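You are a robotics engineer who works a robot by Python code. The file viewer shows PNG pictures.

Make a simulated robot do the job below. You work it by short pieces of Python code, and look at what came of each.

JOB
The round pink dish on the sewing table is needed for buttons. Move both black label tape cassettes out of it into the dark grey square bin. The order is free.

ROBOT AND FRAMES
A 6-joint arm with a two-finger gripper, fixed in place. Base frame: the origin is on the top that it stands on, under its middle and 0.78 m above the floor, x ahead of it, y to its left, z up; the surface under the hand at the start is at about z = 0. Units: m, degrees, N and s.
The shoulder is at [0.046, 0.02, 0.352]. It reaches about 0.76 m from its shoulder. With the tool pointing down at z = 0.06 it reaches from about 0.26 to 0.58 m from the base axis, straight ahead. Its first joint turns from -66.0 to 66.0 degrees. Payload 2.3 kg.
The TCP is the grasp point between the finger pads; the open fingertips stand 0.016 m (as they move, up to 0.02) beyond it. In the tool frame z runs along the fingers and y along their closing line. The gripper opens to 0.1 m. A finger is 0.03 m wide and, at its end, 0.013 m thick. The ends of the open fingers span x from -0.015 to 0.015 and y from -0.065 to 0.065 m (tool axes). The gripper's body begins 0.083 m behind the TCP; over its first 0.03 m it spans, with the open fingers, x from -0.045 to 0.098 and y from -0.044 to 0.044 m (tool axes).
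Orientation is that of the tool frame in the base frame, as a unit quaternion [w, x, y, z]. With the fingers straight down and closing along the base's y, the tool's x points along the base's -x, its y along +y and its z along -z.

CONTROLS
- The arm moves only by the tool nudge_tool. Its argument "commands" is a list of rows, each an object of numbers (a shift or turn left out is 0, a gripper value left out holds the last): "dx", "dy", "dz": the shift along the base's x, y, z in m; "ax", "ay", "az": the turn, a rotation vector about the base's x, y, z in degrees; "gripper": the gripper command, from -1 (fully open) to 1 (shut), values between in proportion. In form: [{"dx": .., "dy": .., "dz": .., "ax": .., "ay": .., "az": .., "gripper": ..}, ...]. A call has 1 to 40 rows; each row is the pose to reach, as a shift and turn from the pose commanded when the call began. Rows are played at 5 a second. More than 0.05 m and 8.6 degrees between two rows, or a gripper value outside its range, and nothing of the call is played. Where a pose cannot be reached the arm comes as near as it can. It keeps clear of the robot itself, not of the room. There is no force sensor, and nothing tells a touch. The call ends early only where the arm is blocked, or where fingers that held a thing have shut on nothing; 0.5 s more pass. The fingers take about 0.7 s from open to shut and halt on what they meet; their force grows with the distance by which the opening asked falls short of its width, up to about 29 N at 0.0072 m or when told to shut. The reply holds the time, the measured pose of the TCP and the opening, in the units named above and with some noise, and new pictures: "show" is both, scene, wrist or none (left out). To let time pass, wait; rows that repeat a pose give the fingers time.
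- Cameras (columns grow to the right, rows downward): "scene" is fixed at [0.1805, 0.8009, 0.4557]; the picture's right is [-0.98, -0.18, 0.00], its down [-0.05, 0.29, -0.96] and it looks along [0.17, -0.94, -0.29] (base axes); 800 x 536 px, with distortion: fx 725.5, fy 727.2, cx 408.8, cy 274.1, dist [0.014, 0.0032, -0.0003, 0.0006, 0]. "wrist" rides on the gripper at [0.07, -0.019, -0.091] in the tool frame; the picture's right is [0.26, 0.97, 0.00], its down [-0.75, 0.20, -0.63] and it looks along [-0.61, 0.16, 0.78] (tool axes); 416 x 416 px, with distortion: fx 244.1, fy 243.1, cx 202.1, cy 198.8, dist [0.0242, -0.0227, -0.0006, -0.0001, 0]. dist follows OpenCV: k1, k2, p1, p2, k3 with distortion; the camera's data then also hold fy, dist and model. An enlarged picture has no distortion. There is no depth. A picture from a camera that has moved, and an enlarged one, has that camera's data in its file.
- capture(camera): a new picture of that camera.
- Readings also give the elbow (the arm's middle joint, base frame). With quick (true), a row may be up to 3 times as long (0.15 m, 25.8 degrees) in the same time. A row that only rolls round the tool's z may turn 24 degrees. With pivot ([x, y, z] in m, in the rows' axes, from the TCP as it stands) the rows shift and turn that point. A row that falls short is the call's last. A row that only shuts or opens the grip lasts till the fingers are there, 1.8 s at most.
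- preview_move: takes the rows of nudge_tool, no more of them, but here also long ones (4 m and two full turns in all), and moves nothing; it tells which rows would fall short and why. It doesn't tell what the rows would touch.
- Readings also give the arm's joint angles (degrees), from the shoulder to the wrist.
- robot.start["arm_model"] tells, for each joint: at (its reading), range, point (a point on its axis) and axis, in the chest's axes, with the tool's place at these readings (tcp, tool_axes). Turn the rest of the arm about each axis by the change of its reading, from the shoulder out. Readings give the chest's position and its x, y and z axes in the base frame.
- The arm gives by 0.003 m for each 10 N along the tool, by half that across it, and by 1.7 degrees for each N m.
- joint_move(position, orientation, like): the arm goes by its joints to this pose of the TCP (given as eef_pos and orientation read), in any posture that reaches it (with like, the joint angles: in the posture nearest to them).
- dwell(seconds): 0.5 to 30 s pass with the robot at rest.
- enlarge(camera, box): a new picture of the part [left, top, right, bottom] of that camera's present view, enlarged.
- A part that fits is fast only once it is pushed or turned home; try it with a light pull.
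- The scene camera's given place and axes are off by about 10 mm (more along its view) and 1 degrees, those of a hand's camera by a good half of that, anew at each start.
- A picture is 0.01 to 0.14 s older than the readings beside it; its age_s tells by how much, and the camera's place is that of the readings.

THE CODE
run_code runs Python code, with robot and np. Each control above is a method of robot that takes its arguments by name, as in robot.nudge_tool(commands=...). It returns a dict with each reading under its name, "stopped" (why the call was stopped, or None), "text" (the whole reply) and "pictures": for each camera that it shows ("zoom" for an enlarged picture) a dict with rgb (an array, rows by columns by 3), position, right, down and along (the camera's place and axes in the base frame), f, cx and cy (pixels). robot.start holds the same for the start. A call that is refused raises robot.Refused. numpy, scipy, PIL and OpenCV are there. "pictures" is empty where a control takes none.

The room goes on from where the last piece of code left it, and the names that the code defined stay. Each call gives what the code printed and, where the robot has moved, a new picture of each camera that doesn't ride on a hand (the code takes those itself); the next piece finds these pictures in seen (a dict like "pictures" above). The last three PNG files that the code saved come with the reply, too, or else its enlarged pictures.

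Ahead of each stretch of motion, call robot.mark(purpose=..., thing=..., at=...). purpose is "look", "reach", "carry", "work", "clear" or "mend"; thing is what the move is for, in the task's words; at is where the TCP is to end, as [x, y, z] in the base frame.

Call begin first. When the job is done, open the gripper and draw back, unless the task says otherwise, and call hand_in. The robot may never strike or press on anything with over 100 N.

Request:
begin()

```text
The code runs in /workdir/runs/start0.
t: 0.0
eef_pos: [0.3861, 0.1654, 0.3378]
orientation: [0.0, 0.0, 1.0, 0.001]
finger_gap: 0.0996
joint angles: [-23.0, 22.1, 0.0, 89.9, 0.0, 67.9, 23.0]
elbow: [0.1703, 0.0734, 0.618]
chest position: [0.001, 0.0004, 0.3518]
chest axes: [[1.0, 0.0, 0.0], [0.0, 1.0, 0.0], [0.0, 0.0, 1.0]]
at 0 s; pictures: scene
```

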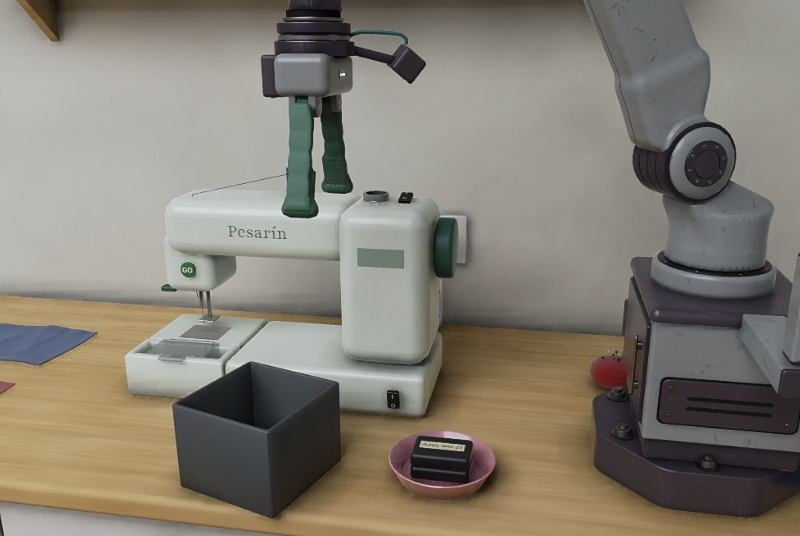

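```python
from PIL import Image
print({k:v for k,v in robot.start.items() if k!='pictures'})
r=robot.enlarge(camera='scene',box=[370,400,520,510]); z1=r['pictures']['zoom']; Image.fromarray(z1['rgb']).save('z1.png')
r=robot.enlarge(camera='scene',box=[150,340,370,530]); z2=r['pictures']['zoom']; Image.fromarray(z2['rgb']).save('z2.png')
r=robot.capture(camera='wrist'); w0=r['pictures']['wrist']; Image.fromarray(w0['rgb']).resize((832,832),Image.LANCZOS).save('w0.png')
for p in (z1,z2,w0,robot.start['pictures']['scene']): print({k:(v if k!='rgb' else v.shape) for k,v in p.items()})
```

```text
{'stopped': None, 'text': 't: 0.0\neef_pos: [0.3861, 0.1654, 0.3378]\norientation: [0.0, 0.0, 1.0, 0.001]\nfinger_gap: 0.0996\njoint angles: [-23.0, 22.1, 0.0, 89.9, 0.0, 67.9, 23.0]\nelbow: [0.1703, 0.0734, 0.618]\nchest position: [0.001, 0.0004, 0.3518]\nchest axes: [[1.0, 0.0, 0.0], [0.0, 1.0, 0.0], [0.0, 0.0, 1.0]]', 't': 0.0, 'eef_pos': [0.3861, 0.1654, 0.3378], 'orientation': [0.0, 0.0, 1.0, 0.001], 'finger_gap': 0.0996, 'joint angles': [-23.0, 22.1, 0.0, 89.9, 0.0, 67.9, 23.0], 'elbow': [0.1703, 0.0734, 0.618], 'chest position': [0.001, 0.0004, 0.3518], 'chest axes': [[1.0, 0.0, 0.0], [0.0, 1.0, 0.0], [0.0, 0.0, 1.0]], 'arm_model': {'at': [-23.04, 22.1, 0.0, 89.95, 0.02, 67.9, 23.03], 'range': [[-64.0, 64.0], [-84.0, 118.0], [0.0, 0.0], [2.0, 147.0], [-164.0, 164.0], [-115.0, 115.0], [-172.0, 172.0]], 'point': [[0.0, 0.0, -0.112], [0.046, 0.0196, 0.0], [0.0769, 0.0327, 0.0826], [0.171, 0.0728, 0.2654], [0.2464, 0.1048, 0.2604], [0.3873, 0.1647, 0.1983], [0.3874, 0.1648, 0.1353]], 'axis': [[0.0, 0.0, -1.0], [-0.3914, 0.9202, 0.0], [0.0, 0.0, 0.0], [-0.3914, 0.9202, 0.0], [0.8529, 0.3628, -0.3753], [-0.3913, 0.9203, 0.0004], [0.0007, 0.0007, -1.0]], 'slides': [False, False, False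, False, False, False, False], 'tcp': [0.3875, 0.1649, -0.0147], 'tool_axes': [[-1.0, 0.0, -0.0007], [0.0, 1.0, 0.0007], [0.0007, 0.0007, -1.0]]}}
{'position': array([0.1805, 0.8009, 0.4557]), 'right': array([-0.9838, -0.1791,  0.    ]), 'down': array([-0.0522,  0.2866, -0.9566]), 'along': array([ 0.1713, -0.9412, -0.2913]), 'f': 3561.2, 'cx': 222.5, 'cy': -616.3, 'age_s': 0.084, 'rgb': (538, 800, 3)}
{'position': array([0.1805, 0.8009, 0.4557]), 'right': array([-0.9838, -0.1791,  0.    ]), 'down': array([-0.0522,  0.2866, -0.9566]), 'along': array([ 0.1713, -0.9412, -0.2913]), 'f': 2061.4, 'cx': 822.2, 'cy': -186.8, 'age_s': 0.084, 'rgb': (538, 800, 3)}
{'position': array([0.3182, 0.146 , 0.4281]), 'right': array([-0.2576,  0.9663,  0.0011]), 'down': array([0.7504, 0.1993, 0.6303]), 'along': array([ 0.6087,  0.1632, -0.7764]), 'f': 244.1, 'cx': 202.1, 'cy': 198.8, 'fy': 243.1, 'dist': array([ 0.0242, -0.0227, -0.0006, -0.0001,  0.    ]), 'model': 'radial', 'age_s': 0.029, 'rgb': (416, 416, 3)}
{'position': array([0.1805, 0.8009, 0.4557]), 'right': array([-0.9838, -0.1791,  0.    ]), 'down': array([-0.0522,  0.2866, -0.9566]), 'along': array([ 0.1713, -0.9412, -0.2913]), 'f': 725.5, 'cx': 408.8, 'cy': 274.1, 'fy': 727.2, 'dist': array([ 0.014 ,  0.0032, -0.0003,  0.0006,  0.    ]), 'model': 'radial', 'age_s': 0.084, 'rgb': (536, 800, 3)}
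at 0 s; pictures: z1.png, z2.png, w0.png
```

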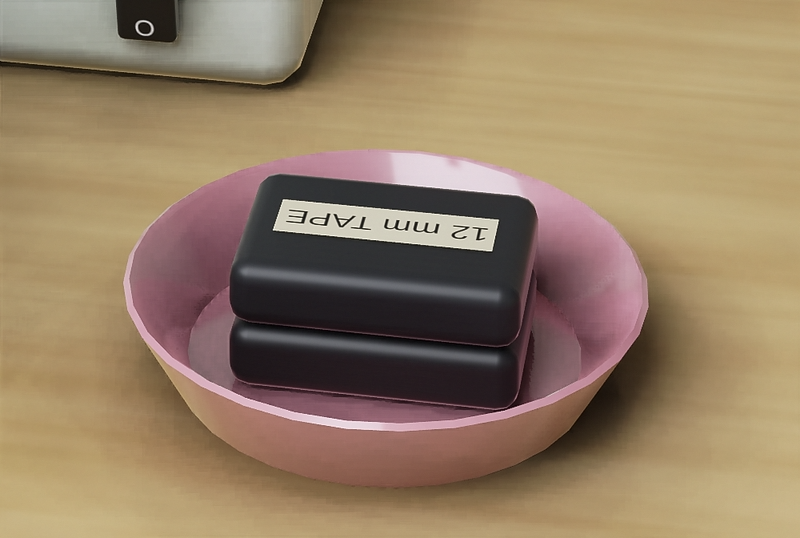

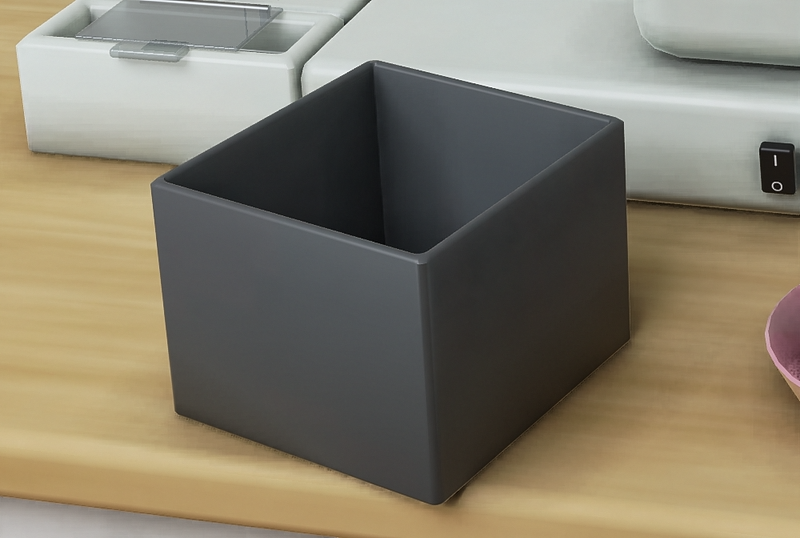

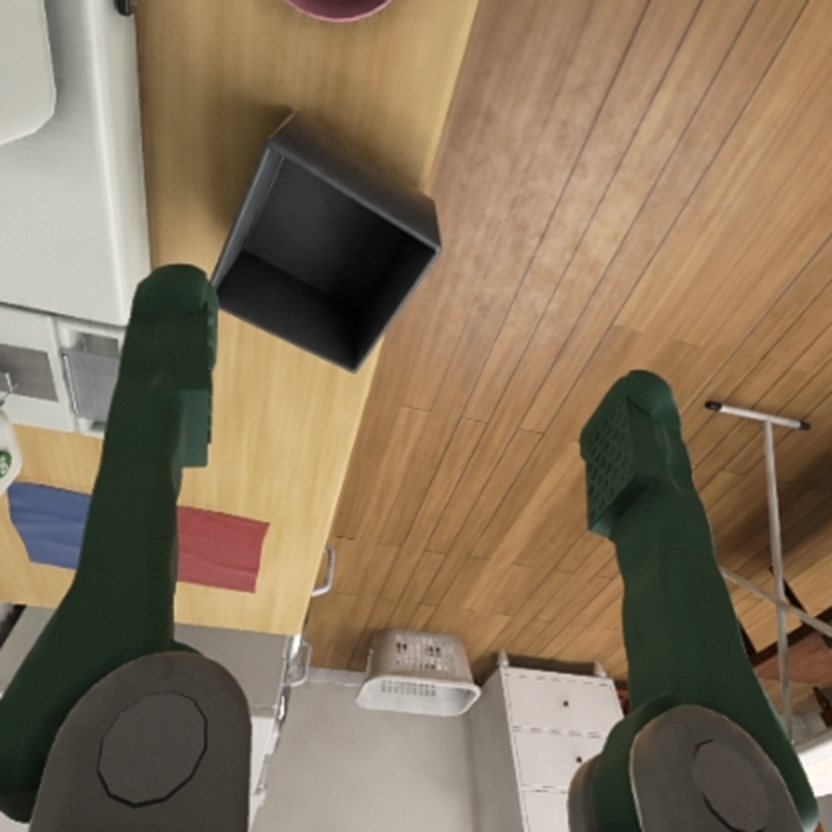

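```python
import cv2
np.set_printoptions(precision=4,suppress=True)
def ray(p,u,v):
    if 'dist' in p:
        K=np.array([[p['f'],0,p['cx']],[0,p.get('fy',p['f']),p['cy']],[0,0,1]])
        x,y=cv2.undistortPoints(np.array([[[u,v]]],float),K,np.array(p['dist']))[0,0]
    else: x,y=(u-p['cx'])/p['f'],(v-p['cy'])/p['f']
    d=p['along']+x*p['right']+y*p['down']
    return np.array(p['position']),d/np.linalg.norm(d)
def onz(p,u,v,z):
    o,d=ray(p,u,v); return o+d*(z-o[2])/d[2]
def proj(p,X):
    q=np.array(X)-p['position']; c=np.array([q@p['right'],q@p['down'],q@p['along']])
    K=np.array([[p['f'],0,p['cx']],[0,p.get('fy',p['f']),p['cy']],[0,0,1]])
    return cv2.projectPoints(c.reshape(1,3),np.zeros(3),np.zeros(3),K,np.array(p.get('dist',np.zeros(5)),float))[0].ravel()
def tri(rs):
    A=sum(np.eye(3)-np.outer(d,d) for o,d in rs); b=sum((np.eye(3)-np.outer(d,d))@o for o,d in rs)
    X=np.linalg.solve(A,b); return X,[np.linalg.norm(np.cross(X-o,d)) for o,d in rs]
print('bin bottom')
for uv in [(175,413),(438,506),(631,341)]: print(onz(z2,*uv,0))
print('bin top')
for a,b in [((151,183),(356,372)),((424,262),(442,249)),((624,120),(272,140)),((373,61),(208,298))]:
    print(tri([ray(z2,*a),ray(w0,b[0]/2-.25,b[1]/2-.25)]), onz(z2,*a,0.09),onz(z2,*a,0.1))
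print(tri([ray(z2,631,341),ray(w0,295/2,111/2)]))
print('dish')
for z in (0.025,0.03,0.035):
    print(z,[onz(z1,*uv,z) for uv in [(124,285),(648,295),(385,150),(385,430)]])
print(onz(z1,390,487,0), onz(w0,340/2,22/2,0.03))
print('cass')
for z in (0.035,0.04):
    print(z,[onz(z1,*uv,z) for uv in [(265,172),(540,197),(522,297),(229,270)]])
s0=robot.start['pictures']['scene']
for y in (-1,1): print(proj(s0,[0.3861,0.1654+y*0.056,0.3378-0.016]))
```

```text
bin bottom
[0.5525 0.1597 0.    ]
[0.4312 0.1974 0.    ]
[0.3923 0.0775 0.    ]
bin top
(array([0.5508, 0.1678, 0.105 ]), [np.float64(0.0034987504091861304), np.float64(0.0034987504091860038)]) [0.5615 0.144  0.09  ] [0.5511 0.162  0.1   ]
(array([0.4331, 0.2037, 0.1037]), [np.float64(0.005154578274983695), np.float64(0.00515457827498379)]) [0.4367 0.1829 0.09  ] [0.4297 0.1998 0.1   ]
(array([0.3952, 0.0861, 0.1046]), [np.float64(0.005312823017871842), np.float64(0.005312823017871733)]) [0.3982 0.0577 0.09  ] [0.3922 0.078  0.1   ]
(array([0.5117, 0.0518, 0.1066]), [np.float64(0.003970763903215214), np.float64(0.003970763903215026)]) [0.522  0.0199 0.09  ] [0.5127 0.0412 0.1   ]
(array([0.3965, 0.0828, 0.0036]), [np.float64(0.005678814288003091), np.float64(0.005678814288003021)])
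dish
0.025 [array([0.3301, 0.1035, 0.025 ]), array([0.213 , 0.0865, 0.025 ]), array([0.2803, 0.0318, 0.025 ]), array([0.2641, 0.1499, 0.025 ])]
0.03 [array([0.3284, 0.1116, 0.03  ]), array([0.2126, 0.0948, 0.03  ]), array([0.2791, 0.0408, 0.03  ]), array([0.2631, 0.1574, 0.03  ])]
0.035 [array([0.3266, 0.1197, 0.035 ]), array([0.2122, 0.103 , 0.035 ]), array([0.278 , 0.0497, 0.035 ]), array([0.2621, 0.165 , 0.035 ])]
[0.2649 0.1334 0.    ] [0.3394 0.1094 0.03  ]
cass
0.035 [array([0.3043, 0.065 , 0.035 ]), array([0.2396, 0.065 , 0.035 ]), array([0.2394, 0.1088, 0.035 ]), array([0.3049, 0.1093, 0.035 ])]
0.04 [array([0.3028, 0.0738, 0.04  ]), array([0.2389, 0.0737, 0.04  ]), array([0.2387, 0.1171, 0.04  ]), array([0.3034, 0.1176, 0.04  ])]
[330.32   193.0067]
[293.4755 216.8901]
at 0 s; pictures: none, as the robot has not moved
```

```python
r=robot.enlarge(camera='scene',box=[230,0,450,230]); z3=r['pictures']['zoom']
im=z3['rgb'].copy()
P=np.array([0.3861,0.1654,0.3378])
def dot(im,p,X,c=(255,0,0),s=1):
    u,v=proj(p,X); cv2.circle(im,(int(round((u+.5)*s-.5)),int(round((v+.5)*s-.5))),2,c,-1)
for x in (-.015,.015):
    for y in (-.063,-.05,.05,.063): dot(im,z3,P+[x,y,-.016])
for x in (.045,-.098):
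    for y in (-.044,.044): dot(im,z3,P+[x,y,.083],(0,0,255))
dot(im,z3,w0['position'],(255,255,0))
Image.fromarray(im).save('z3.png')
print(onz(s0,425,416,0),onz(s0,130,394,0),onz(s0,594,466,0),onz(s0,660,506,0))
print(robot.preview_move(commands=[dict(dx=0.279-P[0],dy=0.097-P[1],dz=0.11-P[2]),dict(dx=0.279-P[0],dy=0.097-P[1],dz=0.022-P[2]),dict(dx=0.279-P[0],dy=0.097-P[1],dz=0.16-P[2]),dict(dx=0.478-P[0],dy=0.125-P[1],dz=0.16-P[2],az=-18),dict(dx=0.478-P[0],dy=0.125-P[1],dz=0.03-P[2],az=-18)])['text'])
```

```text
[ 0.3132 -0.0471  0.    ] [ 0.729  -0.0372  0.    ] [0.1025 0.0364 0.    ] [0.0392 0.1029 0.    ]
every row is in reach
at 0 s; pictures: scene, z3.png
```

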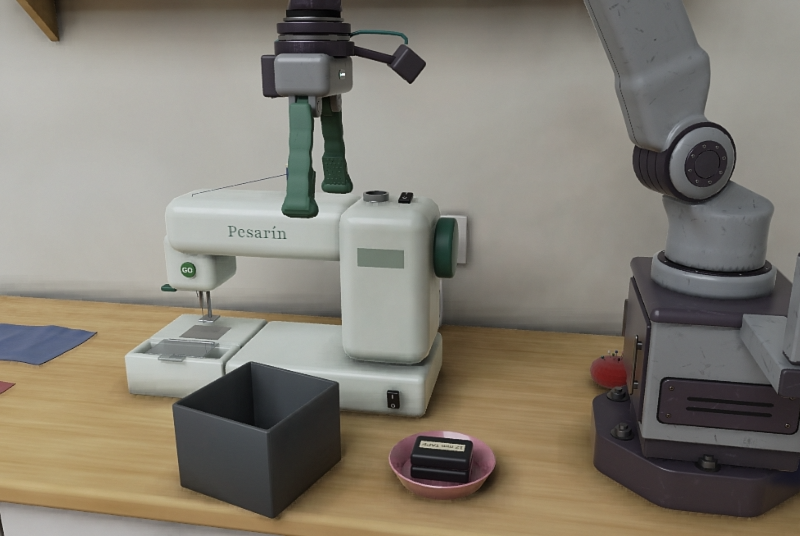

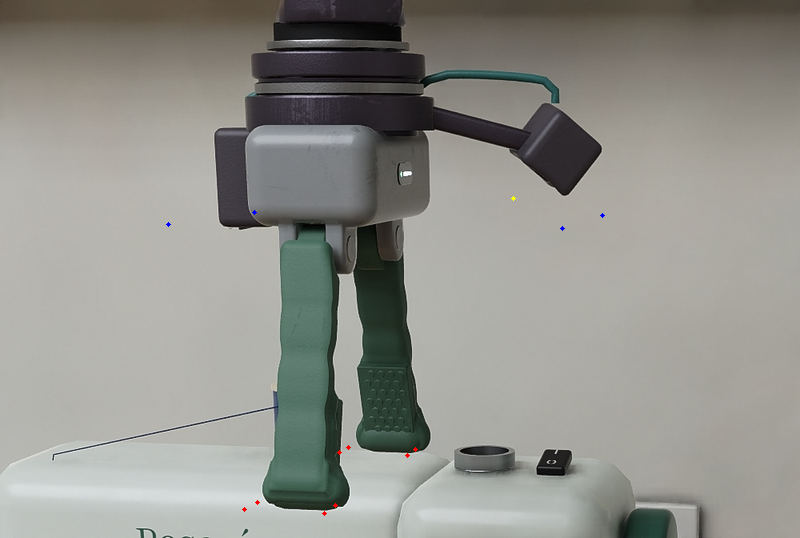

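```python
cur=np.array([0.3861,0.1654,0.3378,0.0]); grip=-1.0
def g_of(w): return 1-2*w/0.1
def play(poses,grips=None,show='wrist'):
    global cur,grip
    rows=[]
    for i,p in enumerate(poses):
        d=np.array(p)-cur
        row=dict(dx=float(d[0]),dy=float(d[1]),dz=float(d[2]),az=float(d[3]))
        if grips is not None: row['gripper']=float(grips[i])
        rows.append(row)
    r=robot.nudge_tool(commands=rows,show=show)
    cur=np.array(poses[-1],float)
    if grips is not None: grip=grips[-1]
    print(r['stopped'],r['t'],r['eef_pos'],r['orientation'],r['finger_gap'],'cmd',cur)
    return r
def ease(n):
    t=np.arange(1,n+1)/n; return 0.5-0.5*np.cos(np.pi*t)
def line(tgt,n,g=None,show='wrist'):
    s=ease(n); tgt=np.array(tgt,float)
    return play([cur+(tgt-cur)*k for k in s],None if g is None else [grip+(g-grip)*k for k in s],show)
def save(p,name,s=1):
    im=Image.fromarray(p['rgb']); im.resize((int(im.width*s),int(im.height*s)),Image.LANCZOS).save(name)
robot.mark(purpose='reach',thing='top black label tape cassette',at=[0.278,0.097,0.04])
r=line([0.278,0.097,0.09,0],11,g_of(0.072))
w1=r['pictures']['wrist']; save(w1,'w1.png',2); r1=r
z4=robot.enlarge(camera='scene',box=[350,370,540,510])['pictures']['zoom']; save(z4,'z4.png')
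wz1=robot.enlarge(camera='wrist',box=[90,10,320,240])['pictures']['zoom']; save(wz1,'wz1.png',2)
print(wz1['rgb'].shape)
```

```text
None 2.8 [0.2804, 0.0969, 0.0873] [0.001, 0.0, 1.0, 0.001] 0.0708 cmd [0.278 0.097 0.09  0.   ]
(416, 416, 3)
at 3 s; pictures: scene, w1.png, z4.png, wz1.png
```

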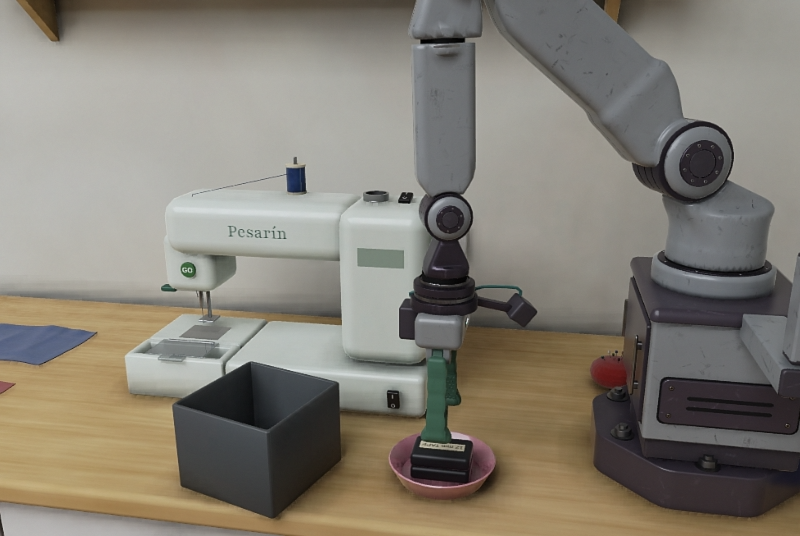

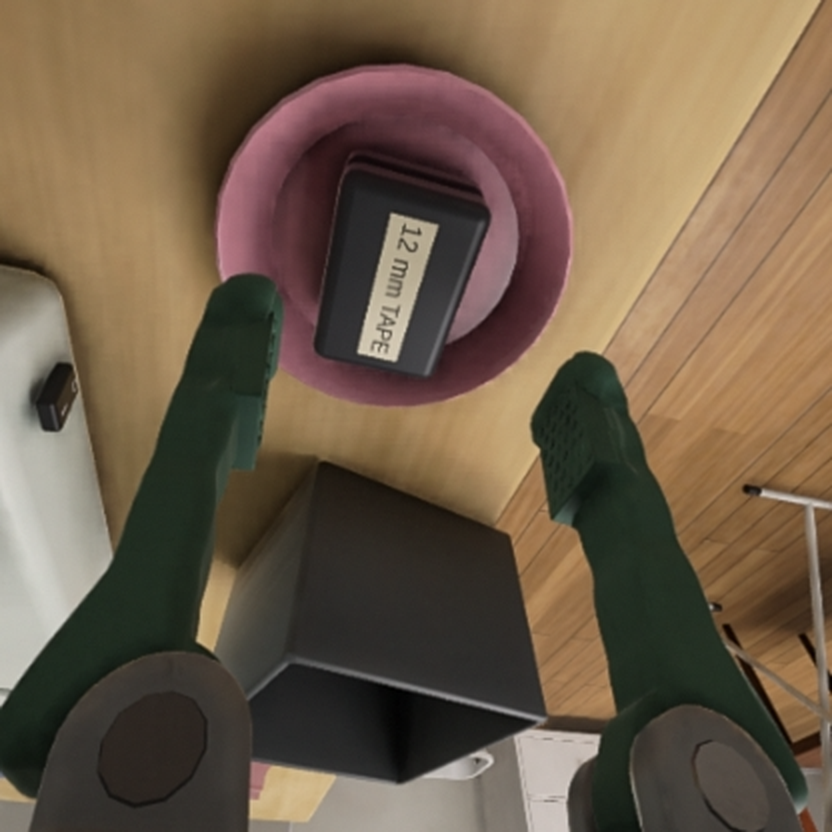

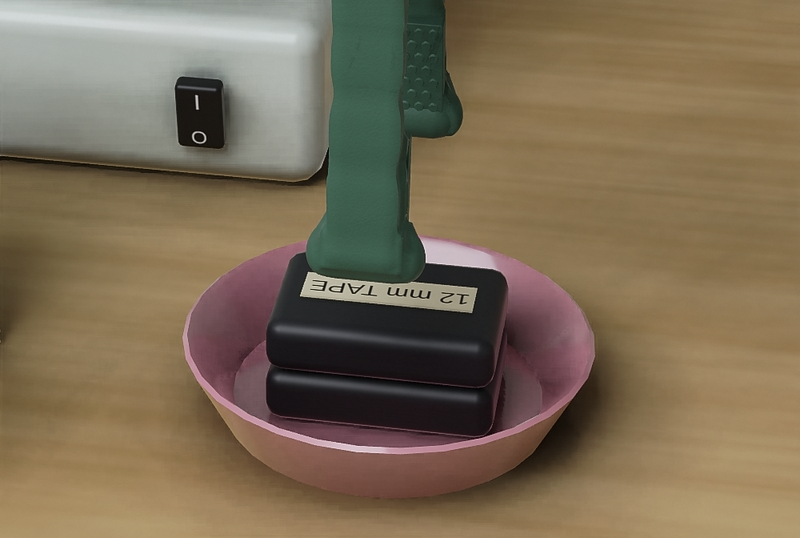

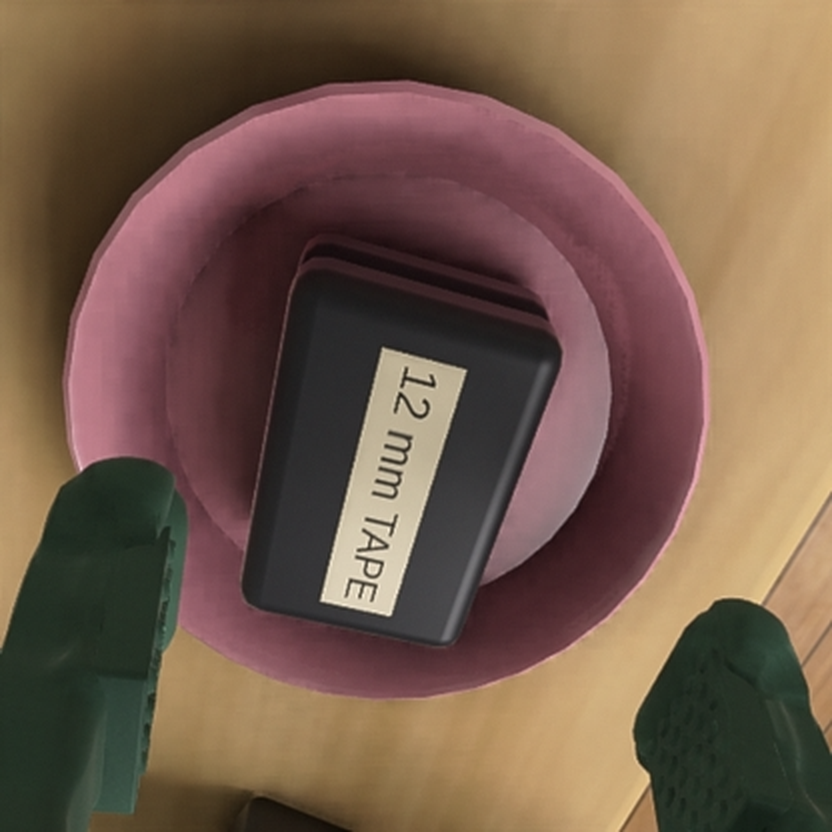

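```python
rs=[robot.capture(camera='wrist') for _ in range(6)]
print([x.get('eef_pos') for x in rs],[x.get('finger_gap') for x in rs]); print([x['pictures']['wrist']['position'] for x in rs], w1['position'],wz1['position'])
from scipy.optimize import least_squares
from scipy.spatial.transform import Rotation as Rot
h=lambda u,v:(u/2-.25,v/2-.25)
def corr(p,c):
    q=dict(p); B=np.array([p['right'],p['down'],p['along']]).T
    B2=B@Rot.from_rotvec(c[3:6]).as_matrix()
    q['right'],q['down'],q['along']=B2.T; q['position']=p['position']+B@c[:3]; return q
obs={'L0':[('s',z1,(499,220)),('w',wz1,h(383,347))],'L1':[('s',z1,(492,251)),('w',wz1,h(467,370))],
'L2':[('s',z1,(273,229)),('w',wz1,h(390,616))],'L3':[('s',z1,(283,199)),('w',wz1,h(319,602))],
'T0':[('s',z2,(151,183)),('w',w0,h(356,372))],
'T1':[('s',z2,(424,263)),('w',w0,h(442,249)),('w',w1,h(546,719))],
'T2':[('s',z2,(624,120)),('w',w0,h(272,140)),('w',w1,h(288,655))],
'B1':[('s',z2,(438,506)),('w',w1,h(510,533))],
'B2':[('s',z2,(631,341)),('w',w0,h(295,111)),('w',w1,h(320,460))],
'SW':[('s',z4,(199,113)),('w',w1,h(62,396))]}
names=list(obs)
X0=np.array([tri([ray(p,*uv) for _,p,uv in obs[n]])[0] for n in names])
P1=np.array(r1['eef_pos'])
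if rs[0].get('eef_pos') is not None: P1=np.mean([x['eef_pos'] for x in rs]+[r1['eef_pos']],0)
known=[(z3,(306,506),P+[0.0005,.056,-.016]),(z3,(393,449),P+[0.0005,-.056,-.016]),(z4,(365,276),P1+[0,.042,-.018]),(z4,(410,132),P1+[0,-.042,-.018])]
def res(x):
    cs,cw=x[:6],x[6:12]; X=x[12:].reshape(-1,3); out=[]
    for n,Xi in zip(names,X):
        for k,p,uv in obs[n]:
            sg=(2 if k=='s' else 1.0)
            out+=list((proj(corr(p,cs if k=='s' else cw),Xi)-uv)/sg)
        if n[0]=='B': out.append(Xi[2]/0.001)
    for p,uv,Xi in known: out+=list((proj(corr(p,cs),Xi)-uv)/5)
    out+=list((X[:4,2]-X[:4,2].mean())/0.0003)+list((X[4:7,2]-X[4:7,2].mean())/0.0005)
    out+=list(cs[:3]/[.007,.007,.012])+list(cs[3:]/0.012)+list(cw[:3]/0.004)+list(cw[3:]/0.008)
    return np.array(out)
sol=least_squares(res,np.r_[np.zeros(12),X0.ravel()],x_scale=0.01)
cs,cw=sol.x[:6],sol.x[6:12]; print(sol.cost,cs,cw,P1)
for n,a,b in zip(names,X0,sol.x[12:].reshape(-1,3)): print(n,a,b)
zt=sol.x[12:].reshape(-1,3)[:4,2].mean()
W=corr(wz1,cw); S=corr(z1,cs)
print([onz(W,*h(*uv),zt-0.004) for uv in [(290,290),(243,580),(562,360),(462,630),(330,272),(530,330),(280,612),(430,644)]])
def circ(pts):
    pts=np.array(pts)[:,:2]; s=np.linalg.lstsq(np.c_[2*pts,np.ones(len(pts))],(pts**2).sum(1),rcond=None)[0]; return s[:2],np.sqrt(s[2]+s[0]**2+s[1]**2)
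for z in (.025,.03,.035):
    print(z,circ([onz(W,*h(*uv),z) for uv in [(63,380),(400,80),(710,390),(390,698),(185,150),(620,185),(610,605)]]),circ([onz(S,*uv,z) for uv in [(124,285),(648,295),(385,150),(385,430),(200,388),(580,390)]]))
print(circ([onz(W,*h(*uv),0.003) for uv in [(167,370),(400,175),(611,400),(540,545),(240,205),(560,250)]]))
```

```text
[None, None, None, None, None, None] [None, None, None, None, None, None]
[array([0.2106, 0.0775, 0.1792]), array([0.2106, 0.0775, 0.1792]), array([0.2106, 0.0775, 0.1792]), array([0.2106, 0.0775, 0.1792]), array([0.2106, 0.0775, 0.1792]), array([0.2106, 0.0775, 0.1792])] [0.2106 0.0775 0.1792] [0.2106 0.0775 0.1792]
4.475303702148784 [-0.0004 -0.0003 -0.0016 -0.0016 -0.01   -0.0004] [-0.0006 -0.0013 -0.0017  0.0007 -0.0016 -0.0012] [0.2804 0.0969 0.0873]
L0 [0.2511 0.086  0.0417] [0.2554 0.0845 0.0371]
L1 [0.2512 0.0993 0.0416] [0.2554 0.0985 0.0371]
L2 [0.2993 0.0993 0.0425] [0.3053 0.0984 0.0371]
L3 [0.2993 0.086  0.0427] [0.3056 0.0843 0.0371]
T0 [0.5508 0.1678 0.105 ] [0.5586 0.167  0.0995]
T1 [0.4339 0.2027 0.1016] [0.4372 0.2034 0.0993]
T2 [0.3956 0.0847 0.103 ] [0.4002 0.0831 0.0997]
B1 [0.4305 0.2011 0.004 ] [0.4377 0.2029 0.0001]
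B2 [0.3967 0.0828 0.0048] [ 0.401   0.0812 -0.0001]
SW [ 0.3502 -0.0137  0.0389] [ 0.3611 -0.0233  0.0295]
[array([0.2519, 0.0685, 0.0331]), array([0.3072, 0.0692, 0.0331]), array([0.251 , 0.1138, 0.0331]), array([0.3076, 0.1141, 0.0331]), array([0.2476, 0.074 , 0.0331]), array([0.2479, 0.107 , 0.0331]), array([0.3128, 0.0775, 0.0331]), array([0.3127, 0.1087, 0.0331])]
0.025 (array([0.2788, 0.0906]), np.float64(0.0583632126978729)) (array([0.28  , 0.0952]), np.float64(0.05946305185667936))
0.03 (array([0.2766, 0.0901]), np.float64(0.056477118551961226)) (array([0.2789, 0.1034]), np.float64(0.05877390390869214))
0.035 (array([0.2743, 0.0896]), np.float64(0.054591024406048745)) (array([0.2777, 0.1116]), np.float64(0.05808475596070533))
(array([0.2804, 0.0908]), np.float64(0.04571491776109518))
at 3 s; pictures: none, as the robot has not moved
```

```python
cur=np.array([0.2803,0.0967,0.0883,0.0])
robot.mark(purpose='reach',thing='top black label tape cassette',at=[0.2803,0.0915,0.042])
tgt=np.array([0.2803,0.0915,0.042,0]); s=ease(5)
poses=[cur+(tgt-cur)*np.array([min(1,1.5*k),min(1,1.5*k),k,k]) for k in s]+[tgt]
r=play(poses,[grip+(g_of(0.064)-grip)*k for k in s]+[1.0])
w2=r['pictures']['wrist']; save(w2,'w2.png',2)
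z5=robot.enlarge(camera='scene',box=[370,400,520,510])['pictures']['zoom']; save(z5,'z5.png')
```

```text
None 5.0 [0.2782, 0.0903, 0.042] [0.0, 0.0, 1.0, 0.001] 0.0459 cmd [0.2803 0.0915 0.042  0.    ]
at 5 s; pictures: scene, w2.png, z5.png
```

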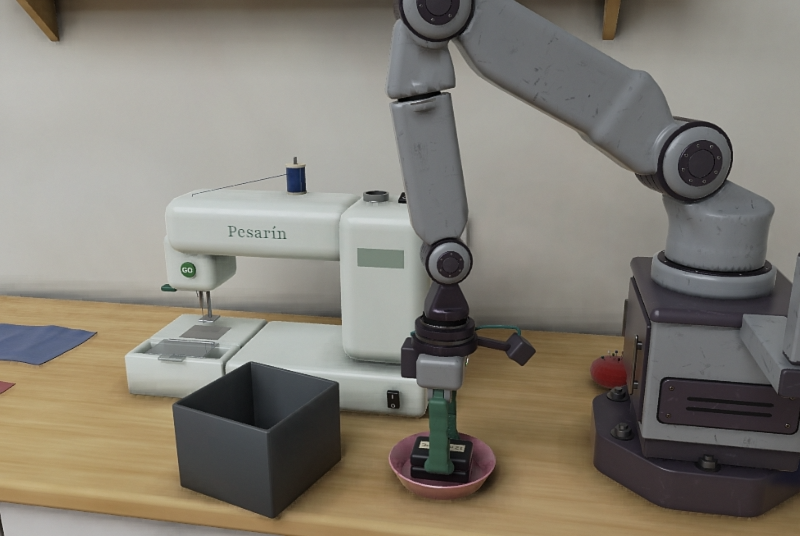

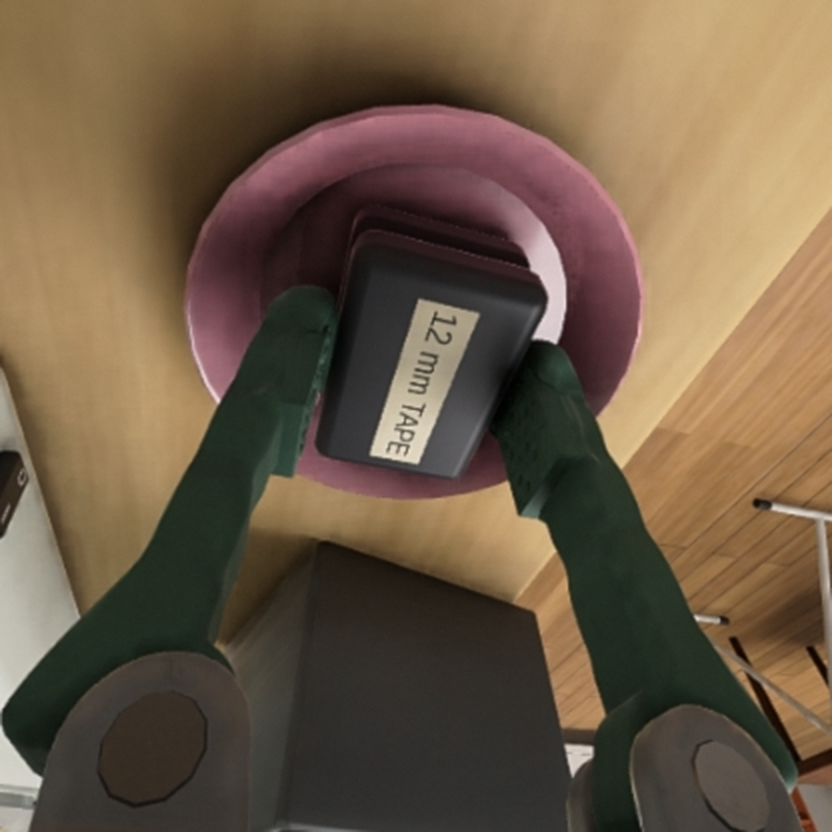

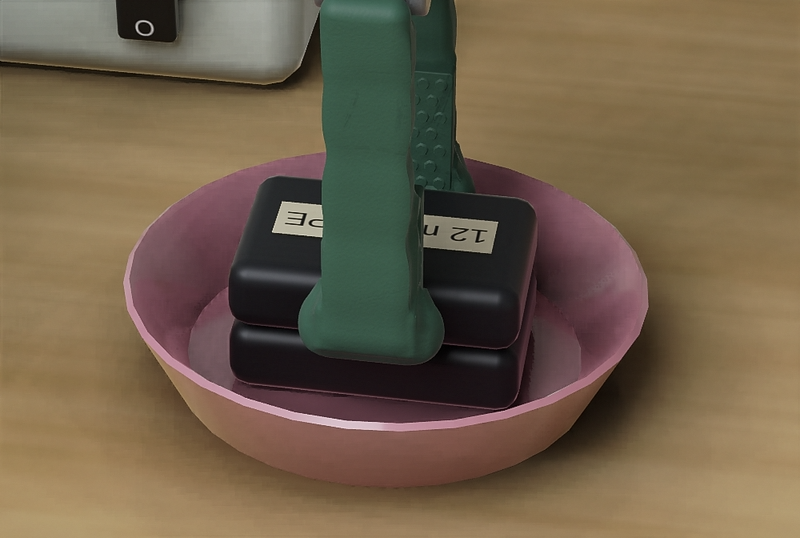

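```python
from math import comb
def bez(ctrl,n):
    C=np.array(ctrl,float); m=len(C)-1; t=np.linspace(0,1,400)
    B=np.array([comb(m,i)*t**i*(1-t)**(m-i) for i in range(m+1)]).T@C
    L=np.r_[0,np.cumsum(np.linalg.norm(np.diff(B[:,:3],axis=0),axis=1))]
    return [np.array([np.interp(k*L[-1],L,B[:,j]) for j in range(4)]) for k in ease(n)]
BIN=np.array([0.479,0.125]); YAW=-16.7
path=bez([cur,[cur[0],cur[1],0.14,0],[0.30,0.095,0.21,0],[*BIN,0.22,YAW],[*BIN,0.125,YAW]],14)
print(np.array(path))
robot.mark(purpose='carry',thing='top black label tape cassette',at=[*BIN,0.026])
r=play(path)
w3=r['pictures']['wrist']; 
Image.fromarray((255*(w3['rgb']/255.)**0.55).astype('uint8')).resize((832,832),Image.LANCZOS).save('w3.png')
z6=robot.enlarge(camera='scene',box=[150,320,370,530])['pictures']['zoom']; save(z6,'z6.png')
z7=robot.enlarge(camera='scene',box=[370,400,520,510])['pictures']['zoom']; save(z7,'z7.png')
print(w2['position'],w3['position'])
```

```text
[[  0.2803   0.0915   0.0462  -0.0001]
 [  0.2806   0.0915   0.0584  -0.005 ]
 [  0.2819   0.0918   0.0781  -0.0555]
 [  0.2863   0.0925   0.1039  -0.2984]
 [  0.2974   0.0944   0.1332  -1.0544]
 [  0.319    0.0981   0.1603  -2.6983]
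 [  0.35     0.1033   0.1793  -5.2367]
 [  0.3853   0.1093   0.1878  -8.2597]
 [  0.4197   0.115    0.1863 -11.298 ]
 [  0.4487   0.1199   0.1758 -13.9183]
 [  0.4682   0.1232   0.1588 -15.7016]
 [  0.4768   0.1246   0.1412 -16.4993]
 [  0.4789   0.125    0.1292 -16.6876]
 [  0.479    0.125    0.125  -16.7   ]]
None 8.3 [0.4771, 0.1247, 0.125] [0.002, 0.145, 0.989, 0.001] 0.0459 cmd [  0.479   0.125   0.125 -16.7  ]
[0.2082 0.0712 0.1318] [0.405  0.1269 0.2161]
at 8 s; pictures: scene, w3.png, z6.png, z7.png
```

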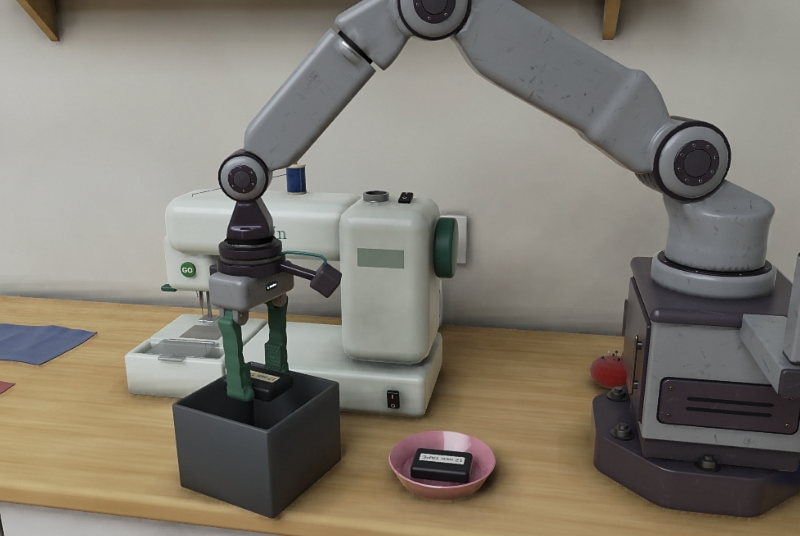

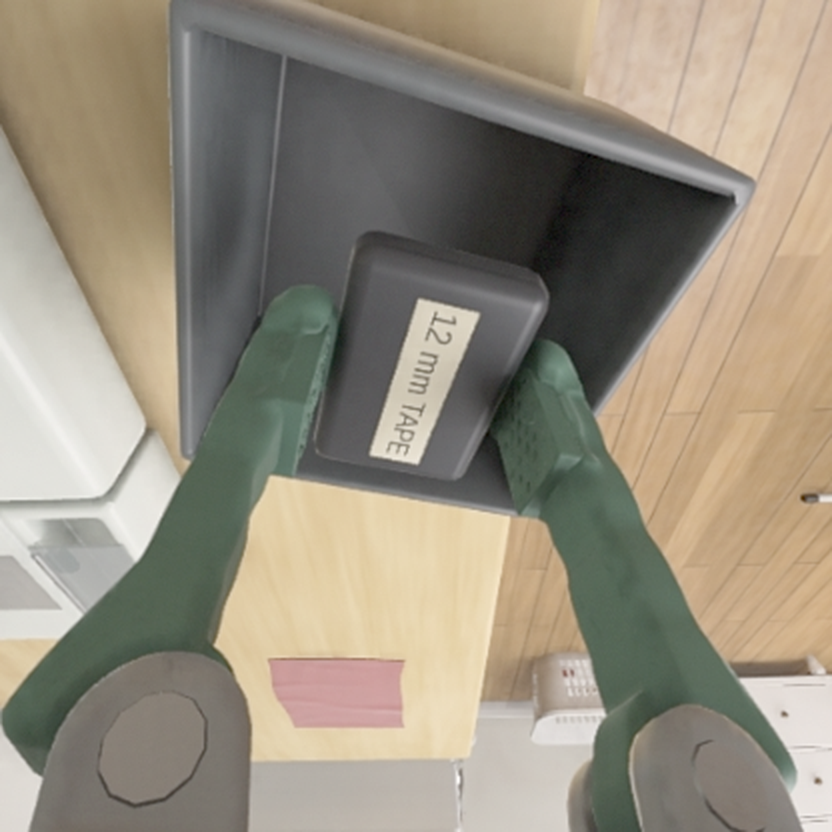

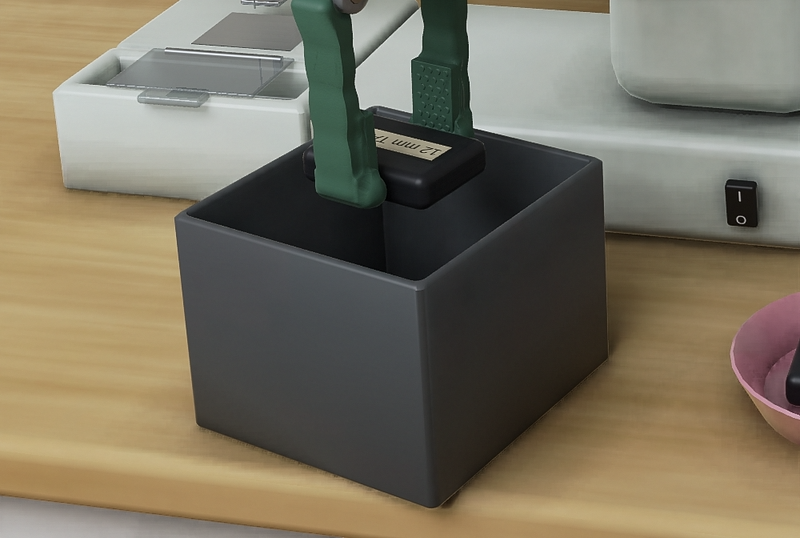

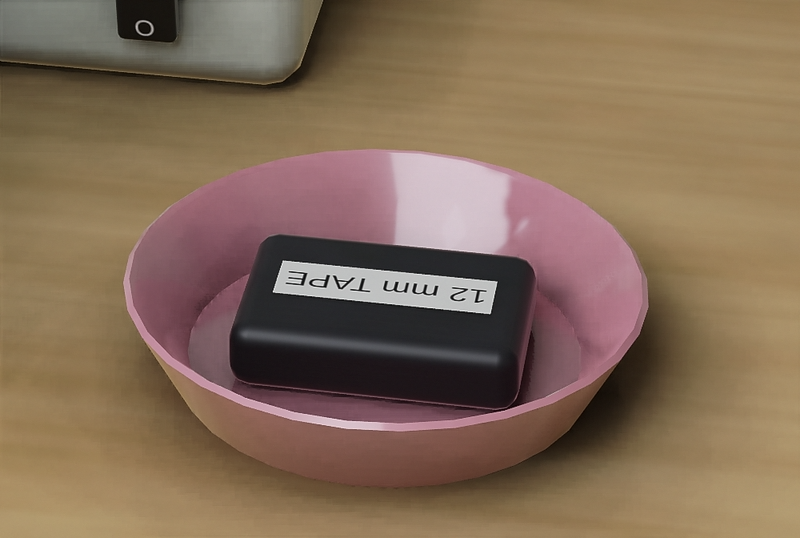

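```python
W=corr(w3,cw); S=corr(z7,cs)
Rb=Rot.from_euler('z',YAW,degrees=True).as_matrix()
loc=lambda X:Rb.T@(X-np.array([*BIN,0]))
print('rim',[loc(onz(W,*h(*uv),0.0995)) for uv in [(188,28),(738,198),(755,185),(182,458),(400,498),(680,300),(175,250)]])
for z in (0.003,0.01): print('floor',z,[loc(onz(W,*h(*uv),z)) for uv in [(285,60),(261,300),(585,158),(540,255)]])
for z in (0.019,0.020,0.021,0.022): print(z,[onz(S,*uv,z) for uv in [(497,281),(490,313),(273,292),(282,261)]])
# side heights with the near face at y=0.114
for uv in [(380,396),(380,337)]:
    o,d=ray(corr(z1,cs),*uv); print(o+d*(0.112-o[1])/d[1])
```

```text
rim [array([-0.0585, -0.0595,  0.0995]), array([-0.0585,  0.0627,  0.0995]), array([-0.0619,  0.0645,  0.0995]), array([ 0.0646, -0.0631,  0.0995]), array([0.0661, 0.0145, 0.0995]), array([-0.0321,  0.0655,  0.0995]), array([-0.0121, -0.0632,  0.0995])]
floor 0.003 [array([-0.0455, -0.0579,  0.003 ]), array([ 0.0537, -0.059 ,  0.003 ]), array([-0.0438,  0.0617,  0.003 ]), array([-0.002 ,  0.0617,  0.003 ])]
floor 0.01 [array([-0.0465, -0.0567,  0.01  ]), array([ 0.0496, -0.0578,  0.01  ]), array([-0.0448,  0.059 ,  0.01  ]), array([-0.0043,  0.059 ,  0.01  ])]
0.019 [array([0.256 , 0.0808, 0.019 ]), array([0.256 , 0.0946, 0.019 ]), array([0.3058, 0.0949, 0.019 ]), array([0.3061, 0.0813, 0.019 ])]
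0.02 [array([0.2558, 0.0824, 0.02  ]), array([0.2558, 0.0962, 0.02  ]), array([0.3056, 0.0965, 0.02  ]), array([0.3058, 0.0829, 0.02  ])]
0.021 [array([0.2557, 0.084 , 0.021 ]), array([0.2557, 0.0978, 0.021 ]), array([0.3053, 0.0981, 0.021 ]), array([0.3056, 0.0846, 0.021 ])]
0.022 [array([0.2555, 0.0857, 0.022 ]), array([0.2555, 0.0994, 0.022 ]), array([0.305 , 0.0998, 0.022 ]), array([0.3053, 0.0862, 0.022 ])]
[0.2784 0.112  0.0059]
[0.2786 0.112  0.0209]
at 8 s; pictures: none, as the robot has not moved
```

```python
BINc=np.array([0.4815,0.1255])
robot.mark(purpose='carry',thing='top black label tape cassette',at=[*BINc,0.0255])
r=line([*BINc,0.0255,YAW],7)
def savew(p,n): Image.fromarray((255*(p['rgb']/255.)**0.6).astype('uint8')).resize((832,832),Image.LANCZOS).save(n)
savew(r['pictures']['wrist'],'w4.png')
if r['stopped'] is None and abs(r['eef_pos'][2]-0.0255)<0.004:
    robot.mark(purpose='clear',thing='top black label tape cassette',at=[*BINc,0.14])
    r=play([cur],[g_of(0.06)])
    savew(r['pictures']['wrist'],'w5.png')
```

```text
None 9.9 [0.4818, 0.1274, 0.0265] [0.002, 0.145, 0.989, 0.001] 0.0459 cmd [  0.4815   0.1255   0.0255 -16.7   ]
None 10.5 [0.4799, 0.1255, 0.0257] [0.002, 0.145, 0.989, 0.001] 0.0598 cmd [  0.4815   0.1255   0.0255 -16.7   ]
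at 11 s; pictures: scene, w4.png, w5.png
```

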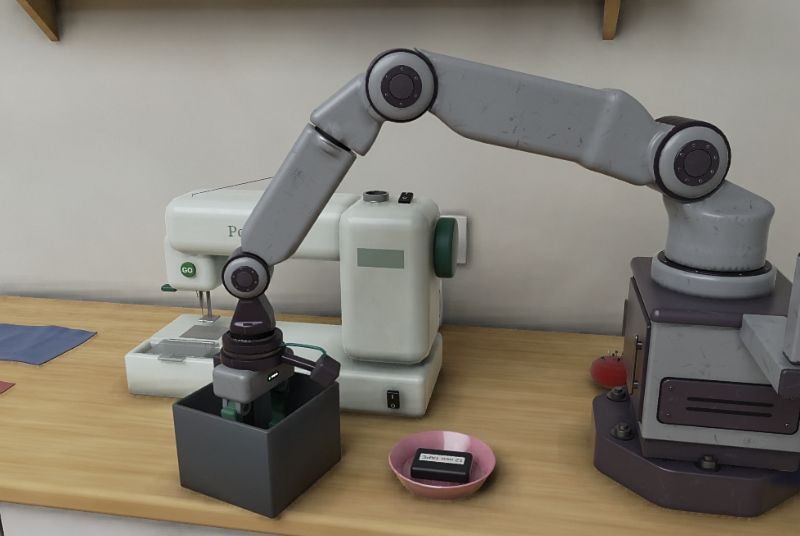

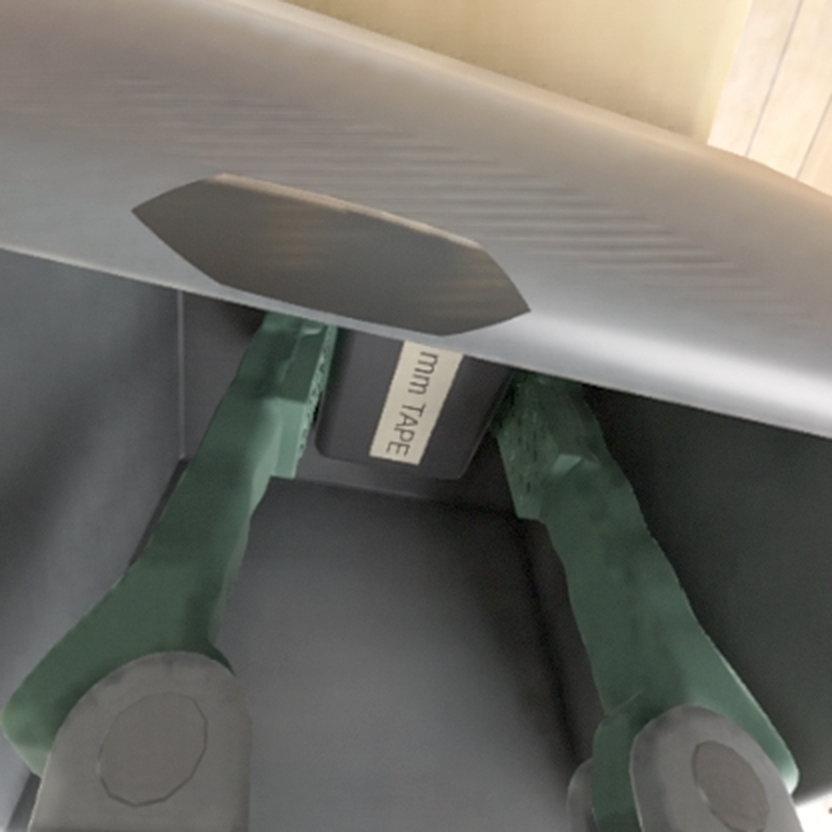

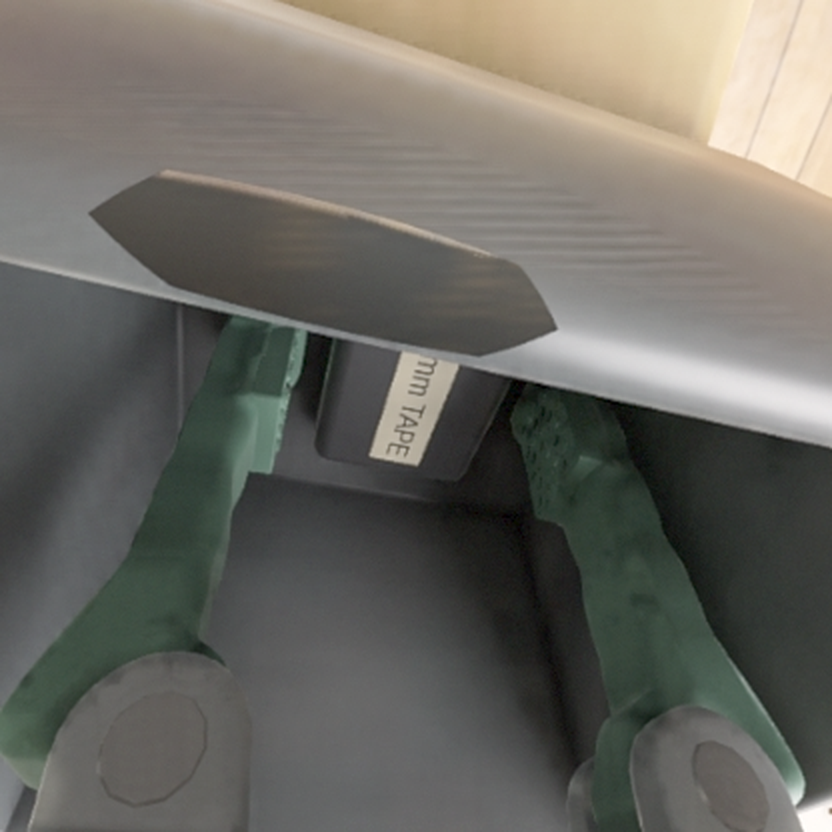

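```python
def resample(B,n):
    L=np.r_[0,np.cumsum(np.linalg.norm(np.diff(B[:,:3],axis=0),axis=1))]
    v=np.minimum(1,np.minimum((np.arange(n)+.5)/3.5,(n-np.arange(n)-.5)/4.5)); s=np.cumsum(v)/v.sum()
    return [np.array([np.interp(k*L[-1],L,B[:,j]) for j in range(4)]) for k in s]
def curve(ctrl):
    C=np.array(ctrl,float); m=len(C)-1; t=np.linspace(0,1,200)
    return np.array([comb(m,i)*t**i*(1-t)**(m-i) for i in range(m+1)]).T@C
C2=np.array([0.2815,0.0912])
B=np.vstack([curve([cur,[*BINc,0.11,YAW]]),curve([[*BINc,0.11,YAW],[*BINc,0.19,YAW],[0.33,0.10,0.19,-3],[*C2,0.17,0],[*C2,0.06,0]])])
path=resample(B,16); print(np.array(path))
robot.mark(purpose='reach',thing='second black label tape cassette',at=[*C2,0.027])
r=play(path,[grip+(g_of(0.057)-grip)*(i>=8) for i in range(16)])
w6=r['pictures']['wrist']; savew(w6,'w6.png')
z8=robot.enlarge(camera='scene',box=[370,400,520,510])['pictures']['zoom']; save(z8,'z8.png')
print(w6['position'])
```

```text
[[  0.4815   0.1255   0.0301 -16.7   ]
 [  0.4815   0.1255   0.0441 -16.7   ]
 [  0.4815   0.1255   0.0673 -16.7   ]
 [  0.4815   0.1255   0.0998 -16.7   ]
 [  0.4767   0.1247   0.1315 -16.2725]
 [  0.4552   0.1211   0.155  -14.3534]
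 [  0.4259   0.1161   0.1679 -11.7852]
 [  0.3944   0.1107   0.1732  -9.0642]
 [  0.3624   0.1053   0.1719  -6.3642]
 [  0.3317   0.1      0.1631  -3.8355]
 [  0.3057   0.0955   0.1446  -1.7726]
 [  0.2894   0.0926   0.1169  -0.5471]
 [  0.2835   0.0916   0.0924  -0.1347]
 [  0.2819   0.0913   0.0744  -0.0223]
 [  0.2815   0.0912   0.0636  -0.0014]
 [  0.2815   0.0912   0.06     0.    ]]
None 14.2 [0.2799, 0.0919, 0.061] [0.002, -0.002, 1.0, 0.001] 0.0561 cmd [0.2815 0.0912 0.06   0.    ]
[0.2102 0.0718 0.1525]
at 14 s; pictures: scene, w6.png, z8.png
```

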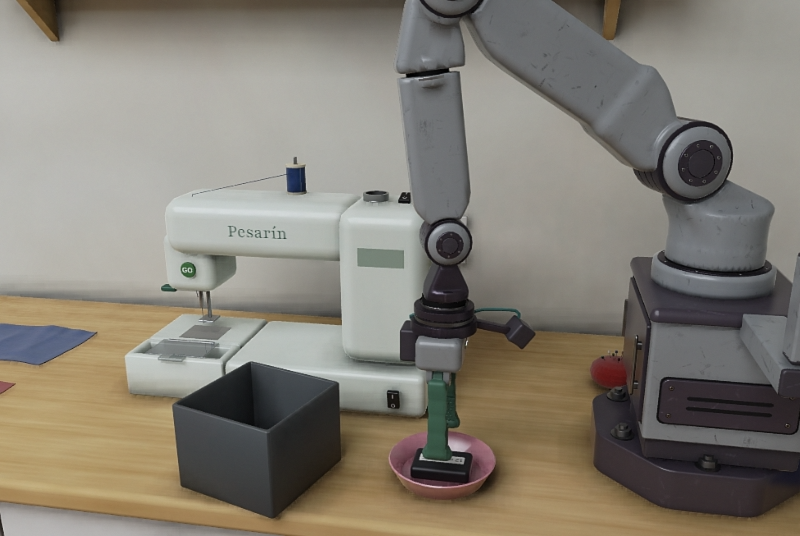

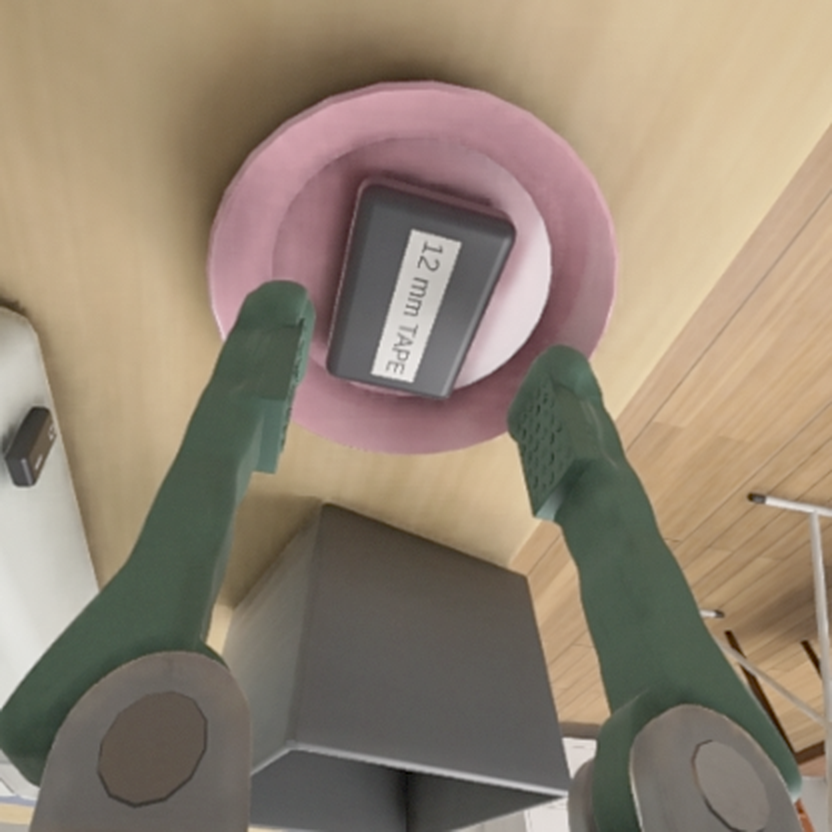

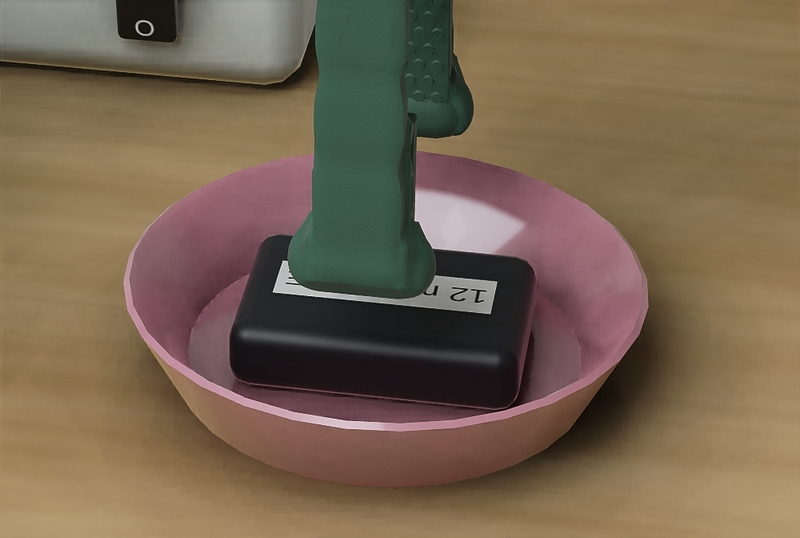

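```python
W=corr(w6,cw)
c=np.mean([onz(W,*h(*uv),0.021) for uv in [(412,229),(461,241),(413,383),(371,373)]],0); print(c)
cg=np.mean([onz(corr(w2,cw),*h(*uv),0.0371) for uv in [(419,298),(480,313),(418,464),(369,456)]],0); print(cg, cg-w2['position'], c-w6['position'])
assert abs(c[1]-0.091)<0.003
robot.mark(purpose='reach',thing='second black label tape cassette',at=[float(c[0]),float(c[1]),0.0265])
tgt=np.array([0.2815,c[1],0.026,0]); s=ease(4)
r=play([cur+(tgt-cur)*k for k in s]+[tgt],[grip]*4+[1.0])
w7=r['pictures']['wrist']; savew(w7,'w7.png'); print(w7['position'])
z9=robot.enlarge(camera='scene',box=[370,400,520,510])['pictures']['zoom']; save(z9,'z9.png')
```

```text
[0.2796 0.0918 0.021 ]
[0.2783 0.0924 0.0371] [ 0.0701  0.0212 -0.0947] [ 0.0694  0.02   -0.1315]
None 16.4 [0.2804, 0.0921, 0.0281] [0.001, -0.002, 1.0, 0.001] 0.046 cmd [0.2815 0.0918 0.026  0.    ]
[0.2096 0.0726 0.1181]
at 16 s; pictures: scene, w7.png, z9.png
```

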